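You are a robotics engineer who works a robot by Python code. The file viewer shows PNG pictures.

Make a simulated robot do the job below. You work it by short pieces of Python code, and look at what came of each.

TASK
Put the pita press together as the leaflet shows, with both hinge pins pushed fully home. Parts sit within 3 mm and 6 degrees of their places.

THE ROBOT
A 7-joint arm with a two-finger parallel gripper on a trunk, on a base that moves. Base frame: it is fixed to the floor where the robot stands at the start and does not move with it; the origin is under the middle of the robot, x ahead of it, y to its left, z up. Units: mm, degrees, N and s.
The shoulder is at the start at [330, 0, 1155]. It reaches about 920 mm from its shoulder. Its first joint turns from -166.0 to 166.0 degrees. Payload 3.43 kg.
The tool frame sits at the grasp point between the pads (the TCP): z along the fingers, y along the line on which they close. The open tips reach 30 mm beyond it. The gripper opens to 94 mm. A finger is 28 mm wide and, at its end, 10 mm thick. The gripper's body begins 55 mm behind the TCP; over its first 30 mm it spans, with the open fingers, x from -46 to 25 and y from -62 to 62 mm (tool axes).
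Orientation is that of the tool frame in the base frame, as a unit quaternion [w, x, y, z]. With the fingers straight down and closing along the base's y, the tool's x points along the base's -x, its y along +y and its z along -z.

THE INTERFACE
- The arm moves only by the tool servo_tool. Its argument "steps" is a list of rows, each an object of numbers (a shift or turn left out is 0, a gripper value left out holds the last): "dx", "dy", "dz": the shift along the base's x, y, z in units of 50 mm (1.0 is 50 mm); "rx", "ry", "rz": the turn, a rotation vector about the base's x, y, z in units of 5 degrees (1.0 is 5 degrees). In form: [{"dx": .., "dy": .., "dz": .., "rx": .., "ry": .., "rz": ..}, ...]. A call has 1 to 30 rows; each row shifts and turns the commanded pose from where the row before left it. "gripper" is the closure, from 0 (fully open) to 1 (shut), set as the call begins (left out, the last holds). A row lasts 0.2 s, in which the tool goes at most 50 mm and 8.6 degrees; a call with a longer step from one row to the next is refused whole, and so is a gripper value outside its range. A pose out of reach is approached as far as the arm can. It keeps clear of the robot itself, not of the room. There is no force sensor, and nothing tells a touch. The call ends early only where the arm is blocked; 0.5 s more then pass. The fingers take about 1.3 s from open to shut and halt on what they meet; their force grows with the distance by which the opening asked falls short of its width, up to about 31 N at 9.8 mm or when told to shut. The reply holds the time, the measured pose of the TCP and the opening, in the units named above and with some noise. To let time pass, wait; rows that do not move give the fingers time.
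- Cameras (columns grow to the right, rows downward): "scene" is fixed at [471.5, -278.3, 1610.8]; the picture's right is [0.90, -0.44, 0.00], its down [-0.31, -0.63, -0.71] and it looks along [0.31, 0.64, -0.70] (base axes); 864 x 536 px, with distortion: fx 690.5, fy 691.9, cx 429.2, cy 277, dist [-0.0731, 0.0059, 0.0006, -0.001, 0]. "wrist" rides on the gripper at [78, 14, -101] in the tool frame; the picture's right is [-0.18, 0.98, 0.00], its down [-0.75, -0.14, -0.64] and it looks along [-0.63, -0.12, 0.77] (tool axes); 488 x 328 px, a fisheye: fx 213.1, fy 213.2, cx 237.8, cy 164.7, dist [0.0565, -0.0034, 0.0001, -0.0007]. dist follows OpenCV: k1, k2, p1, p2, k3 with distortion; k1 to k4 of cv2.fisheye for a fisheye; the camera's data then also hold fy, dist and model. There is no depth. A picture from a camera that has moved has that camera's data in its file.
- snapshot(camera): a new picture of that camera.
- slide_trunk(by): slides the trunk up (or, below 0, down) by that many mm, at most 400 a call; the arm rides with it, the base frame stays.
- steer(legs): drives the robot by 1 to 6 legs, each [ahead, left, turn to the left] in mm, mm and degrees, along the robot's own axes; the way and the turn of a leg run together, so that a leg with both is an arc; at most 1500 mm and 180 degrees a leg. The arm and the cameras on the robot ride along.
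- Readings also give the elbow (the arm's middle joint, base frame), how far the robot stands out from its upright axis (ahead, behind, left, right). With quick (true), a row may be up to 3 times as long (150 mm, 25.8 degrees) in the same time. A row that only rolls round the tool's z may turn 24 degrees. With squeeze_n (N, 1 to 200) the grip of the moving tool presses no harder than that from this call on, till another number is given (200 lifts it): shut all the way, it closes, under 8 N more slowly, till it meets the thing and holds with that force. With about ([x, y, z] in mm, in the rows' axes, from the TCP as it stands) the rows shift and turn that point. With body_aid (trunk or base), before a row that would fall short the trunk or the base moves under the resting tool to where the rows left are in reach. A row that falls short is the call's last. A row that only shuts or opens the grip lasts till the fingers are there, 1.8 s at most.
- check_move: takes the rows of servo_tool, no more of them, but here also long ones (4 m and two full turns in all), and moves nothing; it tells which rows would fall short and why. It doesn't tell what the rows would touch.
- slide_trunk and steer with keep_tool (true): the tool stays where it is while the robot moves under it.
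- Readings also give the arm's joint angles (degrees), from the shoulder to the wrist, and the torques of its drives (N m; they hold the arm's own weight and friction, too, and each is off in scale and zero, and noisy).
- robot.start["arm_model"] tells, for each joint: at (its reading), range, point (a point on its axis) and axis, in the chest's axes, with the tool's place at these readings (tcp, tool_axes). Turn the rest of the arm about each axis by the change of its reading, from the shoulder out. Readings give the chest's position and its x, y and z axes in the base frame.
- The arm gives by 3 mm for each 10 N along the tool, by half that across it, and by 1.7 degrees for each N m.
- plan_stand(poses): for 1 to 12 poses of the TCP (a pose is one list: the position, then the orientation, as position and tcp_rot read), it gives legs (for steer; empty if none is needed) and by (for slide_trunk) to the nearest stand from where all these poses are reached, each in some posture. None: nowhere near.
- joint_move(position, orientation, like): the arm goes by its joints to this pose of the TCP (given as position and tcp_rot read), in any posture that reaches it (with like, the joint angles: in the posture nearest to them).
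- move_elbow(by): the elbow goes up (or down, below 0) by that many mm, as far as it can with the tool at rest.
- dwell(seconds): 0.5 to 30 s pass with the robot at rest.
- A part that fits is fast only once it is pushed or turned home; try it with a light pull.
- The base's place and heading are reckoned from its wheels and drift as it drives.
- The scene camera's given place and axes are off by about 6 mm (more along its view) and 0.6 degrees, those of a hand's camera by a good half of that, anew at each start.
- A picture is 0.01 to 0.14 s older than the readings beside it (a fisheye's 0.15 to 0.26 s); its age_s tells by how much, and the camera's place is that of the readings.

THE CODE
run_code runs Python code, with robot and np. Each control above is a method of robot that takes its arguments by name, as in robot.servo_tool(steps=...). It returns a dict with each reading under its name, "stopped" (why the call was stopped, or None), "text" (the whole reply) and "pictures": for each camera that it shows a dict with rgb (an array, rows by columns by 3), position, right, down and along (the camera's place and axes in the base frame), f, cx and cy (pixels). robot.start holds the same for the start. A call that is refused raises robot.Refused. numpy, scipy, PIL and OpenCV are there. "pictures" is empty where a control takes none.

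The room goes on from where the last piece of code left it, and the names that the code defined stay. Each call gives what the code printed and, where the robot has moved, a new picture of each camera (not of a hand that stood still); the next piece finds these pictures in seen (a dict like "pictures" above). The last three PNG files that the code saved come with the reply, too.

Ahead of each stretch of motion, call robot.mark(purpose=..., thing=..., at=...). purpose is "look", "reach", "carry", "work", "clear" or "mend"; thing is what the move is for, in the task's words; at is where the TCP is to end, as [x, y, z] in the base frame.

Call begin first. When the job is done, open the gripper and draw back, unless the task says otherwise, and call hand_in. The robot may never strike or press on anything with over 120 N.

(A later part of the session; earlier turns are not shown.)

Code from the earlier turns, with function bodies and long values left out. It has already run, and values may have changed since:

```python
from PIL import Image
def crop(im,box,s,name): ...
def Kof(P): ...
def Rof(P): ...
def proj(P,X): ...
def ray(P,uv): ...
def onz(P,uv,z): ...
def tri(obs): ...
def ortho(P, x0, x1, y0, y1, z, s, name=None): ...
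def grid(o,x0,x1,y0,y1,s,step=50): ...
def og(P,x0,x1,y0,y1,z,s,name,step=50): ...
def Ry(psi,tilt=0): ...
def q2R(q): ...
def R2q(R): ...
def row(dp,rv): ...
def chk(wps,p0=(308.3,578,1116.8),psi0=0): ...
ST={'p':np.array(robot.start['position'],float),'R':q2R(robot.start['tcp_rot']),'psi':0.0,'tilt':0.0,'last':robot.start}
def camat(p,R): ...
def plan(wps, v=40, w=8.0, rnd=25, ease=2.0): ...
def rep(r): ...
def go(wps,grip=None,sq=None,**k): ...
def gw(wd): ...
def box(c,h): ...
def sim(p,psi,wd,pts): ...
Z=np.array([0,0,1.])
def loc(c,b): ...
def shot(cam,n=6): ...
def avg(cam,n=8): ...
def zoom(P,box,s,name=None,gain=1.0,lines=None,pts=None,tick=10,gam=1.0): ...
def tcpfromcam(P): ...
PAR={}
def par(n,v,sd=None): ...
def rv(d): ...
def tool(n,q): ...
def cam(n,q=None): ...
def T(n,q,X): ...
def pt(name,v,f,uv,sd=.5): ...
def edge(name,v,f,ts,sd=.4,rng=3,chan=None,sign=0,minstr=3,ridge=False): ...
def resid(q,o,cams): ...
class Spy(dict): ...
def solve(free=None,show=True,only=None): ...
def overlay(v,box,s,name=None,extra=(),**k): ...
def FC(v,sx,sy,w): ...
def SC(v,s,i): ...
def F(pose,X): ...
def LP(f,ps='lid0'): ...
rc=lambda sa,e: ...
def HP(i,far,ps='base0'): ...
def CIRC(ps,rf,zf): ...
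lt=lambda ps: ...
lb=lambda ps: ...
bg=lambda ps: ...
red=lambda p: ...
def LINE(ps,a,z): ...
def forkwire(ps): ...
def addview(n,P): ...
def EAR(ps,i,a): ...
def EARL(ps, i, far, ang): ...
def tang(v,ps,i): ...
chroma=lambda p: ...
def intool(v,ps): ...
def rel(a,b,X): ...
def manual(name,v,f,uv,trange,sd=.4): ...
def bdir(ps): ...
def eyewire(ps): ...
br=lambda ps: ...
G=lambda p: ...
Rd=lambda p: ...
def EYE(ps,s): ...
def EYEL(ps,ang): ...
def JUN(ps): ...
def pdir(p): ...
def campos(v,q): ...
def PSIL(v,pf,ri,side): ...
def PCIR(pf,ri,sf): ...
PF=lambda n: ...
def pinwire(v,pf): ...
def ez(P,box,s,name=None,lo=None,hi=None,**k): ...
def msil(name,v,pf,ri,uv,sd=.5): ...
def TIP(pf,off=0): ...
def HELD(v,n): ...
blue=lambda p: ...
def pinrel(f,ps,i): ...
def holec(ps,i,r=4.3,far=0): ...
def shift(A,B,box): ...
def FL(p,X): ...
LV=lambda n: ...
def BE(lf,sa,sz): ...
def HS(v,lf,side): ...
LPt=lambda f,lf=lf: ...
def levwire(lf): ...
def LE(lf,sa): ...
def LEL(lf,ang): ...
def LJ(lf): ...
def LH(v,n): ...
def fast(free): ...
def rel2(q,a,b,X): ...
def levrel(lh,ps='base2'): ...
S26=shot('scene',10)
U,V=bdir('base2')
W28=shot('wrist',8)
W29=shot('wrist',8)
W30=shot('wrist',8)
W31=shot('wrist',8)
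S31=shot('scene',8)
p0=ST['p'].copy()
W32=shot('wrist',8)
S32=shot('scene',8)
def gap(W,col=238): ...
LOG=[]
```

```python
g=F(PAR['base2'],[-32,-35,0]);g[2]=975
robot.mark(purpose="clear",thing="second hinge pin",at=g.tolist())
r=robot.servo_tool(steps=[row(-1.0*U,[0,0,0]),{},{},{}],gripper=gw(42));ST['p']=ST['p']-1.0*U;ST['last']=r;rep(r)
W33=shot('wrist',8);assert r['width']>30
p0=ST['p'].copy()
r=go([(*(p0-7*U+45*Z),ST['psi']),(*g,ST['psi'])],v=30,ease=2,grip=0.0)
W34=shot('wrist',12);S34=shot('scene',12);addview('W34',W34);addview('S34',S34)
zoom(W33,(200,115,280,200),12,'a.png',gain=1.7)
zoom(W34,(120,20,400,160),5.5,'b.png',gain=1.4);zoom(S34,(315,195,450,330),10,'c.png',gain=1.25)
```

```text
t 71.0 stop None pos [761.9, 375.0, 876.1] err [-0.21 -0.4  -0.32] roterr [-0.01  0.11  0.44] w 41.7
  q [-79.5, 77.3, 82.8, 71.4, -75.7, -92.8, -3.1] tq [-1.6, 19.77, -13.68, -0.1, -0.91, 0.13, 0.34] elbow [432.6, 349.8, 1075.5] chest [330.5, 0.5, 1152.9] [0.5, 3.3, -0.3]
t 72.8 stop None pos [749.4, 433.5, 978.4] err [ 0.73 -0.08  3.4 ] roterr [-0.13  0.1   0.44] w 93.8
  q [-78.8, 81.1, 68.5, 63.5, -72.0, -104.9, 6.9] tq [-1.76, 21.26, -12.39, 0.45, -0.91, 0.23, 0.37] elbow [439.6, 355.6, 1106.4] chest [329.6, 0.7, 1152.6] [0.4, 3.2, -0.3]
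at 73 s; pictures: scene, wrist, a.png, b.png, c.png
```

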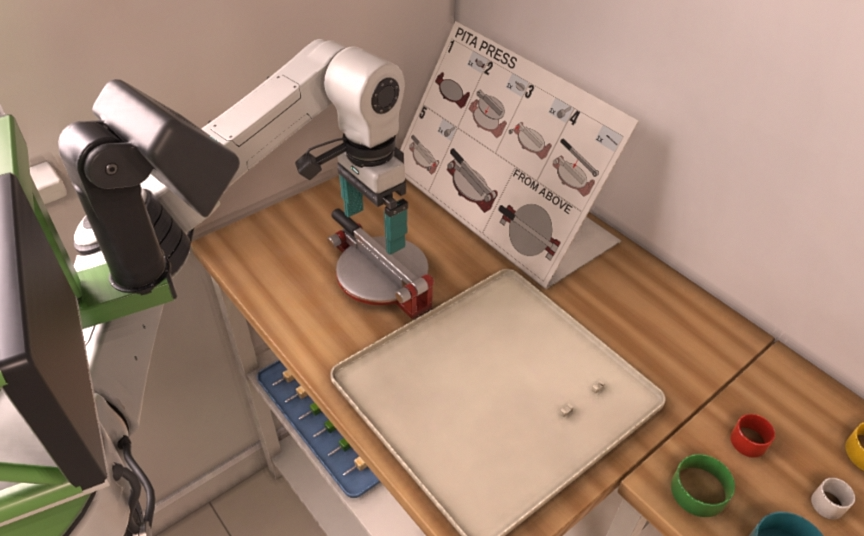

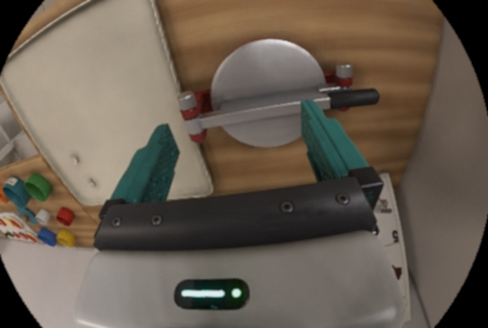

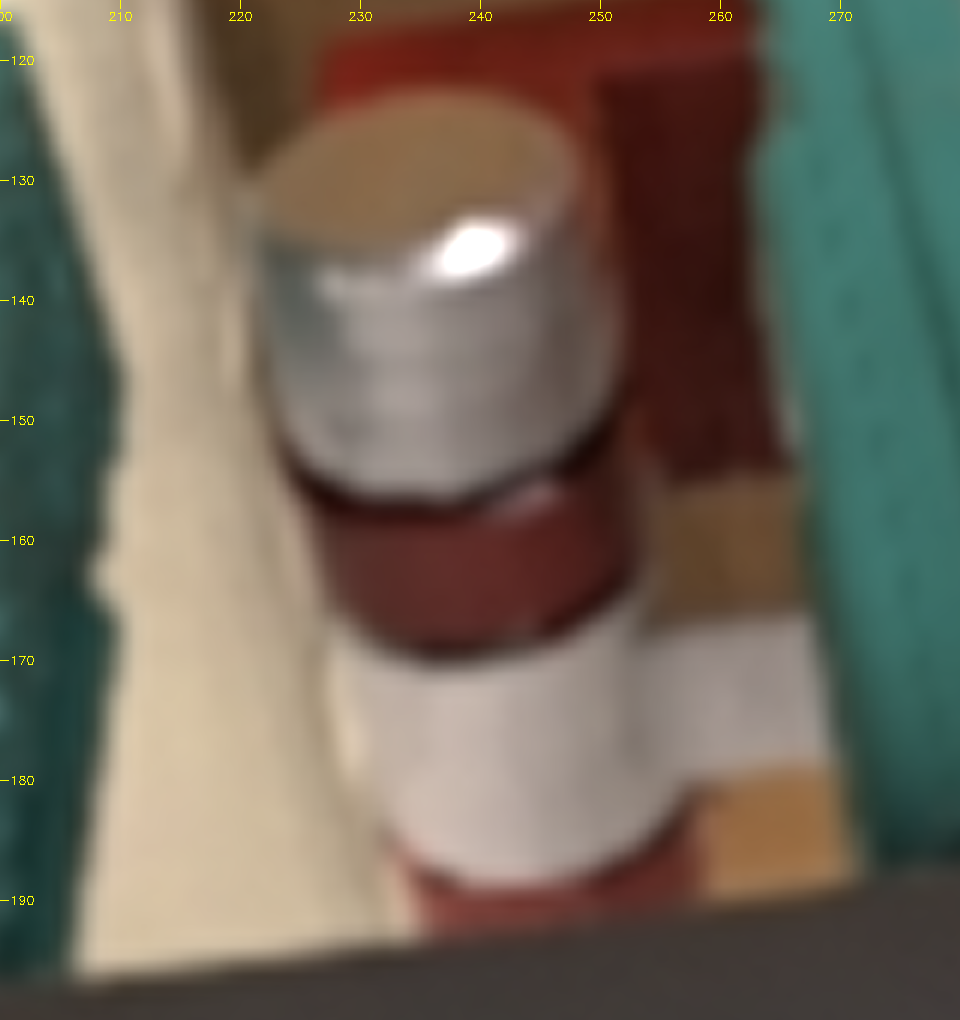

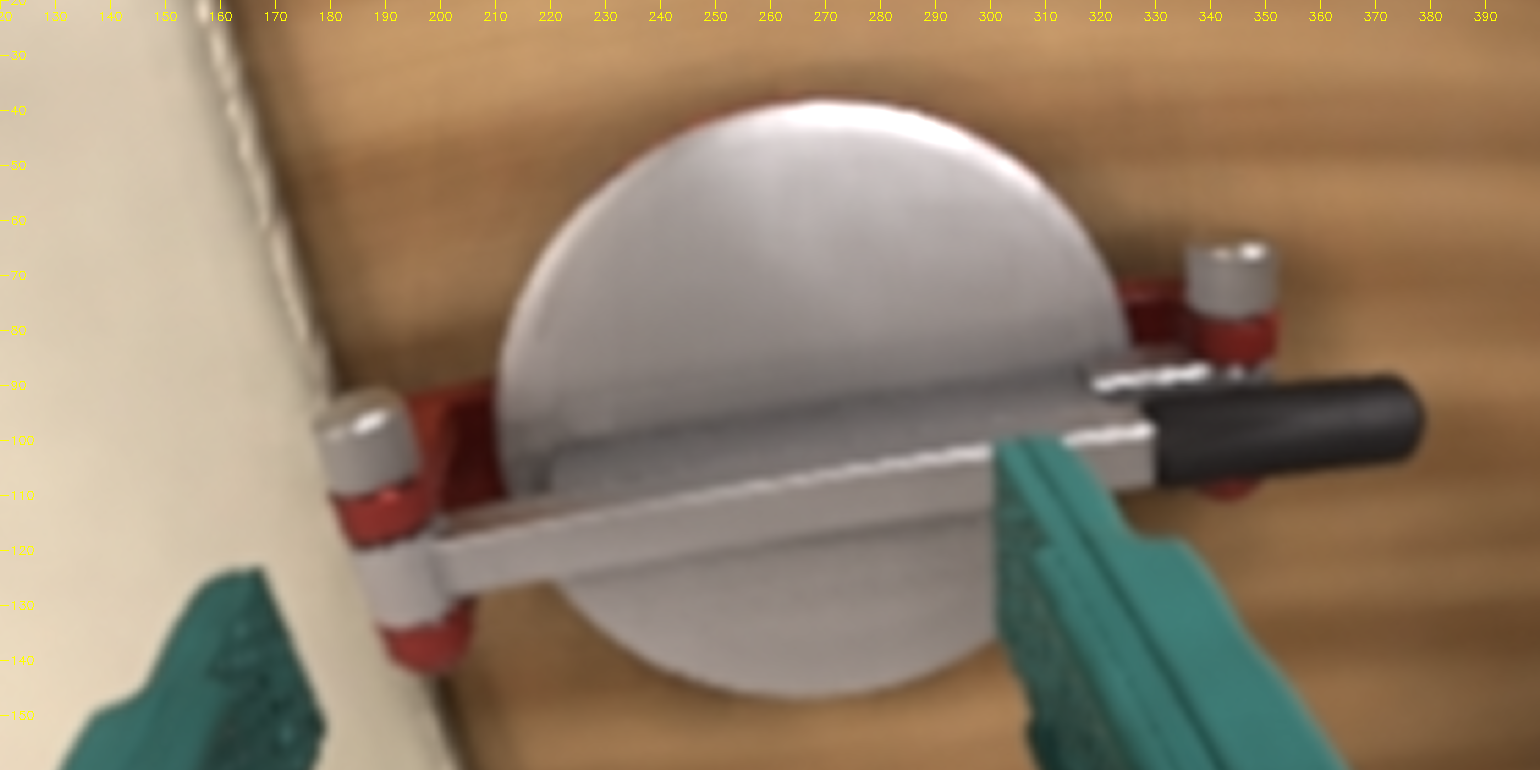

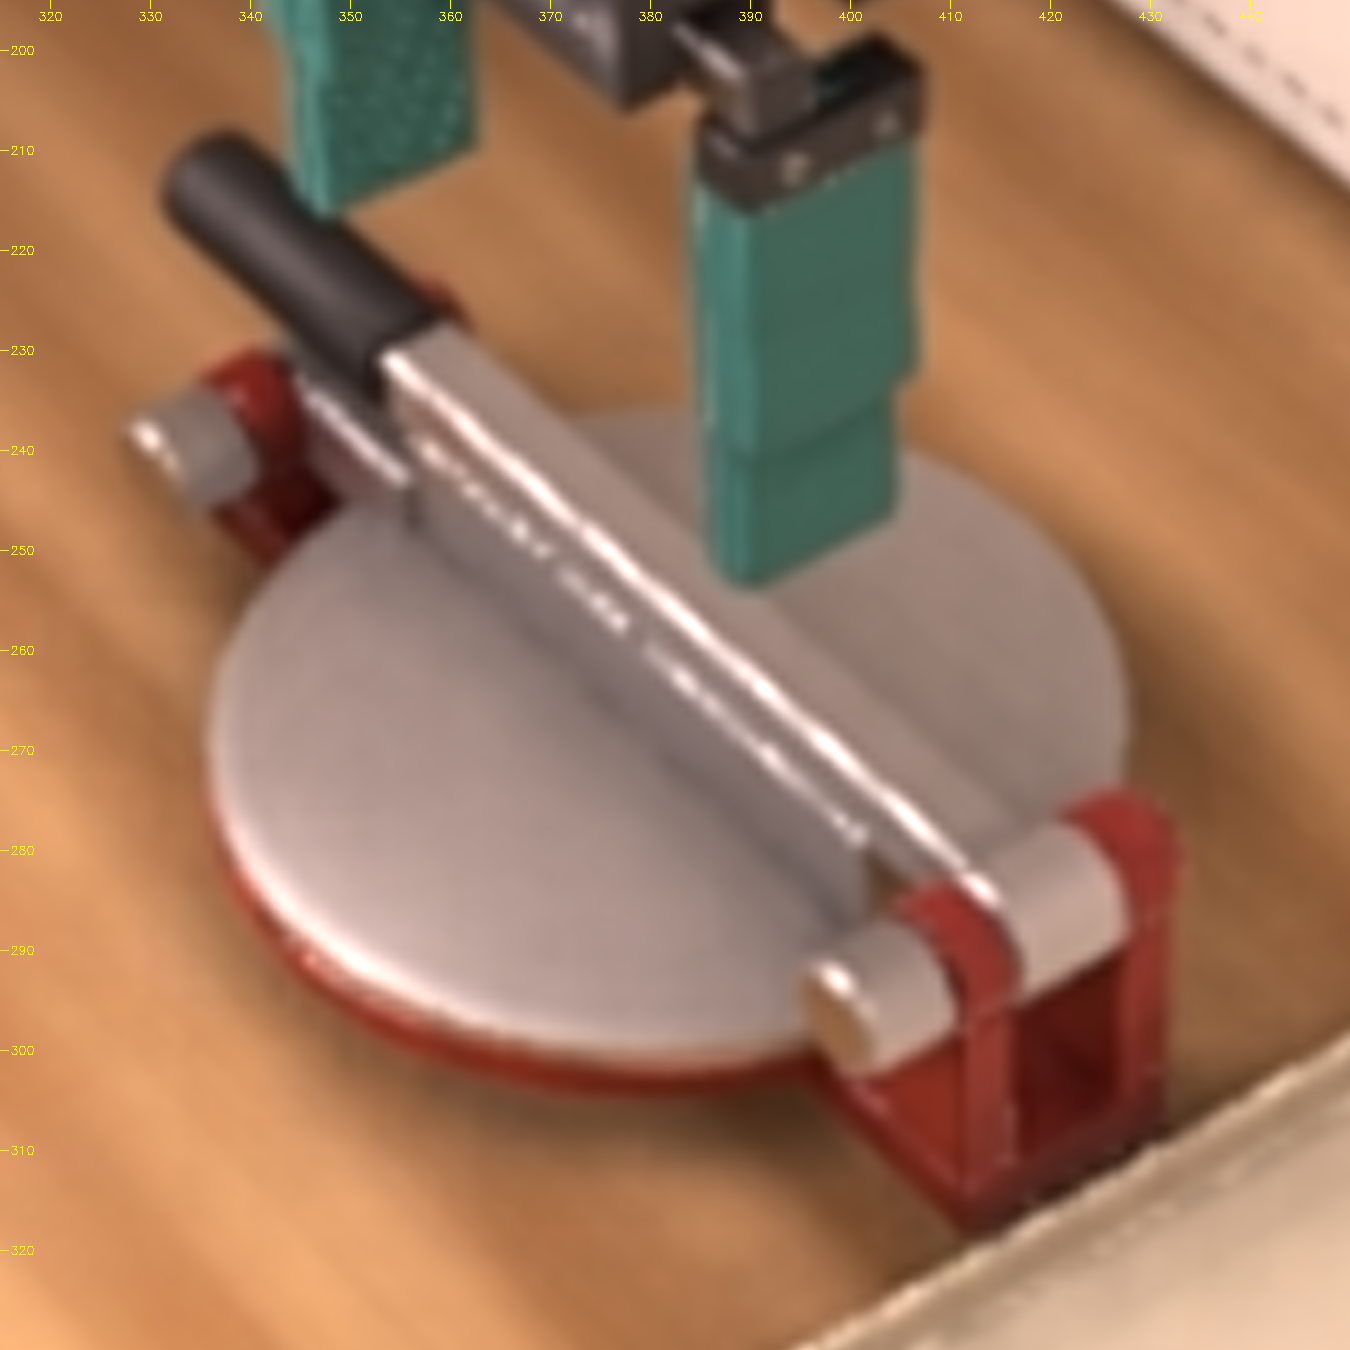

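```python
Image.fromarray(np.hstack([zoom(W34,(170,85,215,148),14,gain=1.5),zoom(W34,(320,55,365,118),14,gain=1.5)])).save('a.png')
par('base3',PAR['base2']+np.r_[.6*U[:2],0,.35],[1,1,.05,.4]);par('lid7',PAR['lid6']+np.r_[.6*U[:2],0,.35],[2,2,.1,1])
par('lev3',np.r_[F(PAR['base3'],[0,PAR['hole'][2],PAR['hole'][3]]),PAR['base3'][3]+180,0],[2,2,1,2,1]);lf3=LV('lev3')
manual('lv34b','S34',lambda q,t:FL(lf3(q),np.c_[np.full(len(t),q['bar'][0]-.4),t,np.full(len(t),q['bar'][1]-.4)]),[(355,231.3),(378,252),(398,269.5),(409,279.7)],(-160,-5),.5)
[edge('lv34h%d'%s,'S34',HS('S34',lf3,s),np.r_[-215:-190:6],rng=2,chan=Rd,sd=.3) for s in(-1,1)]
edge('ls34','S34',lt('lid7'),np.r_[135:180:6,-50:-15:6,200:240:6],rng=2,chan=blue)
solve(free=['lev3','lid7'],show=False);levrel(lf3,'base3');print('lid rel base',rel('lid7','base3',[0,0,-PAR['lidd'][1]]))
print('base shift from start',np.linalg.norm((PAR['base3']-PAR['base0'])[:2]))
```

```text
eye rel fork [2.03 0.02 0.19] yaw 0.4323373105569317 pitch 0.5153969301176794
lid rel base [ 1.17 -0.84 -0.  ]
base shift from start 58.72769228892472
at 73 s; pictures: a.png
```

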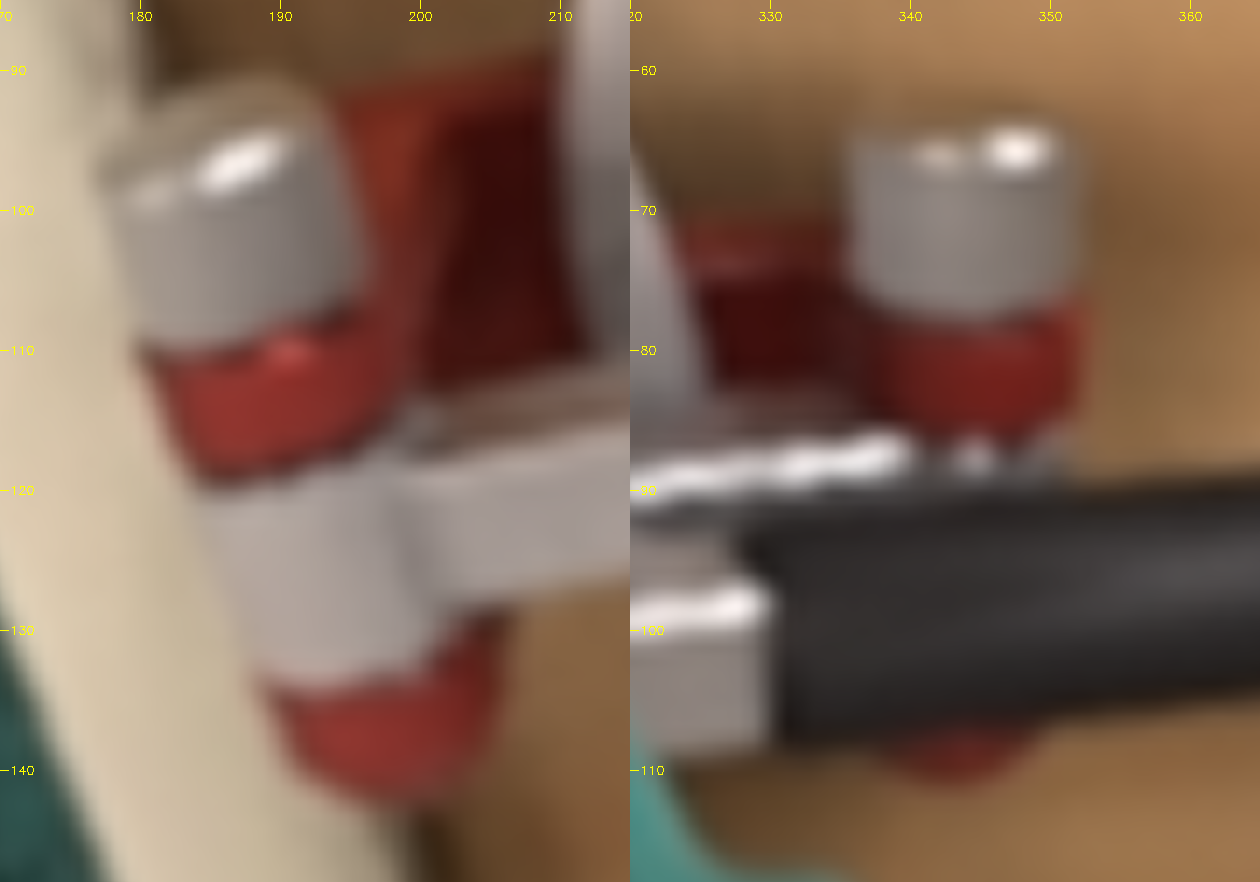

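Request:
hand_in()

```text
Handed in.
```

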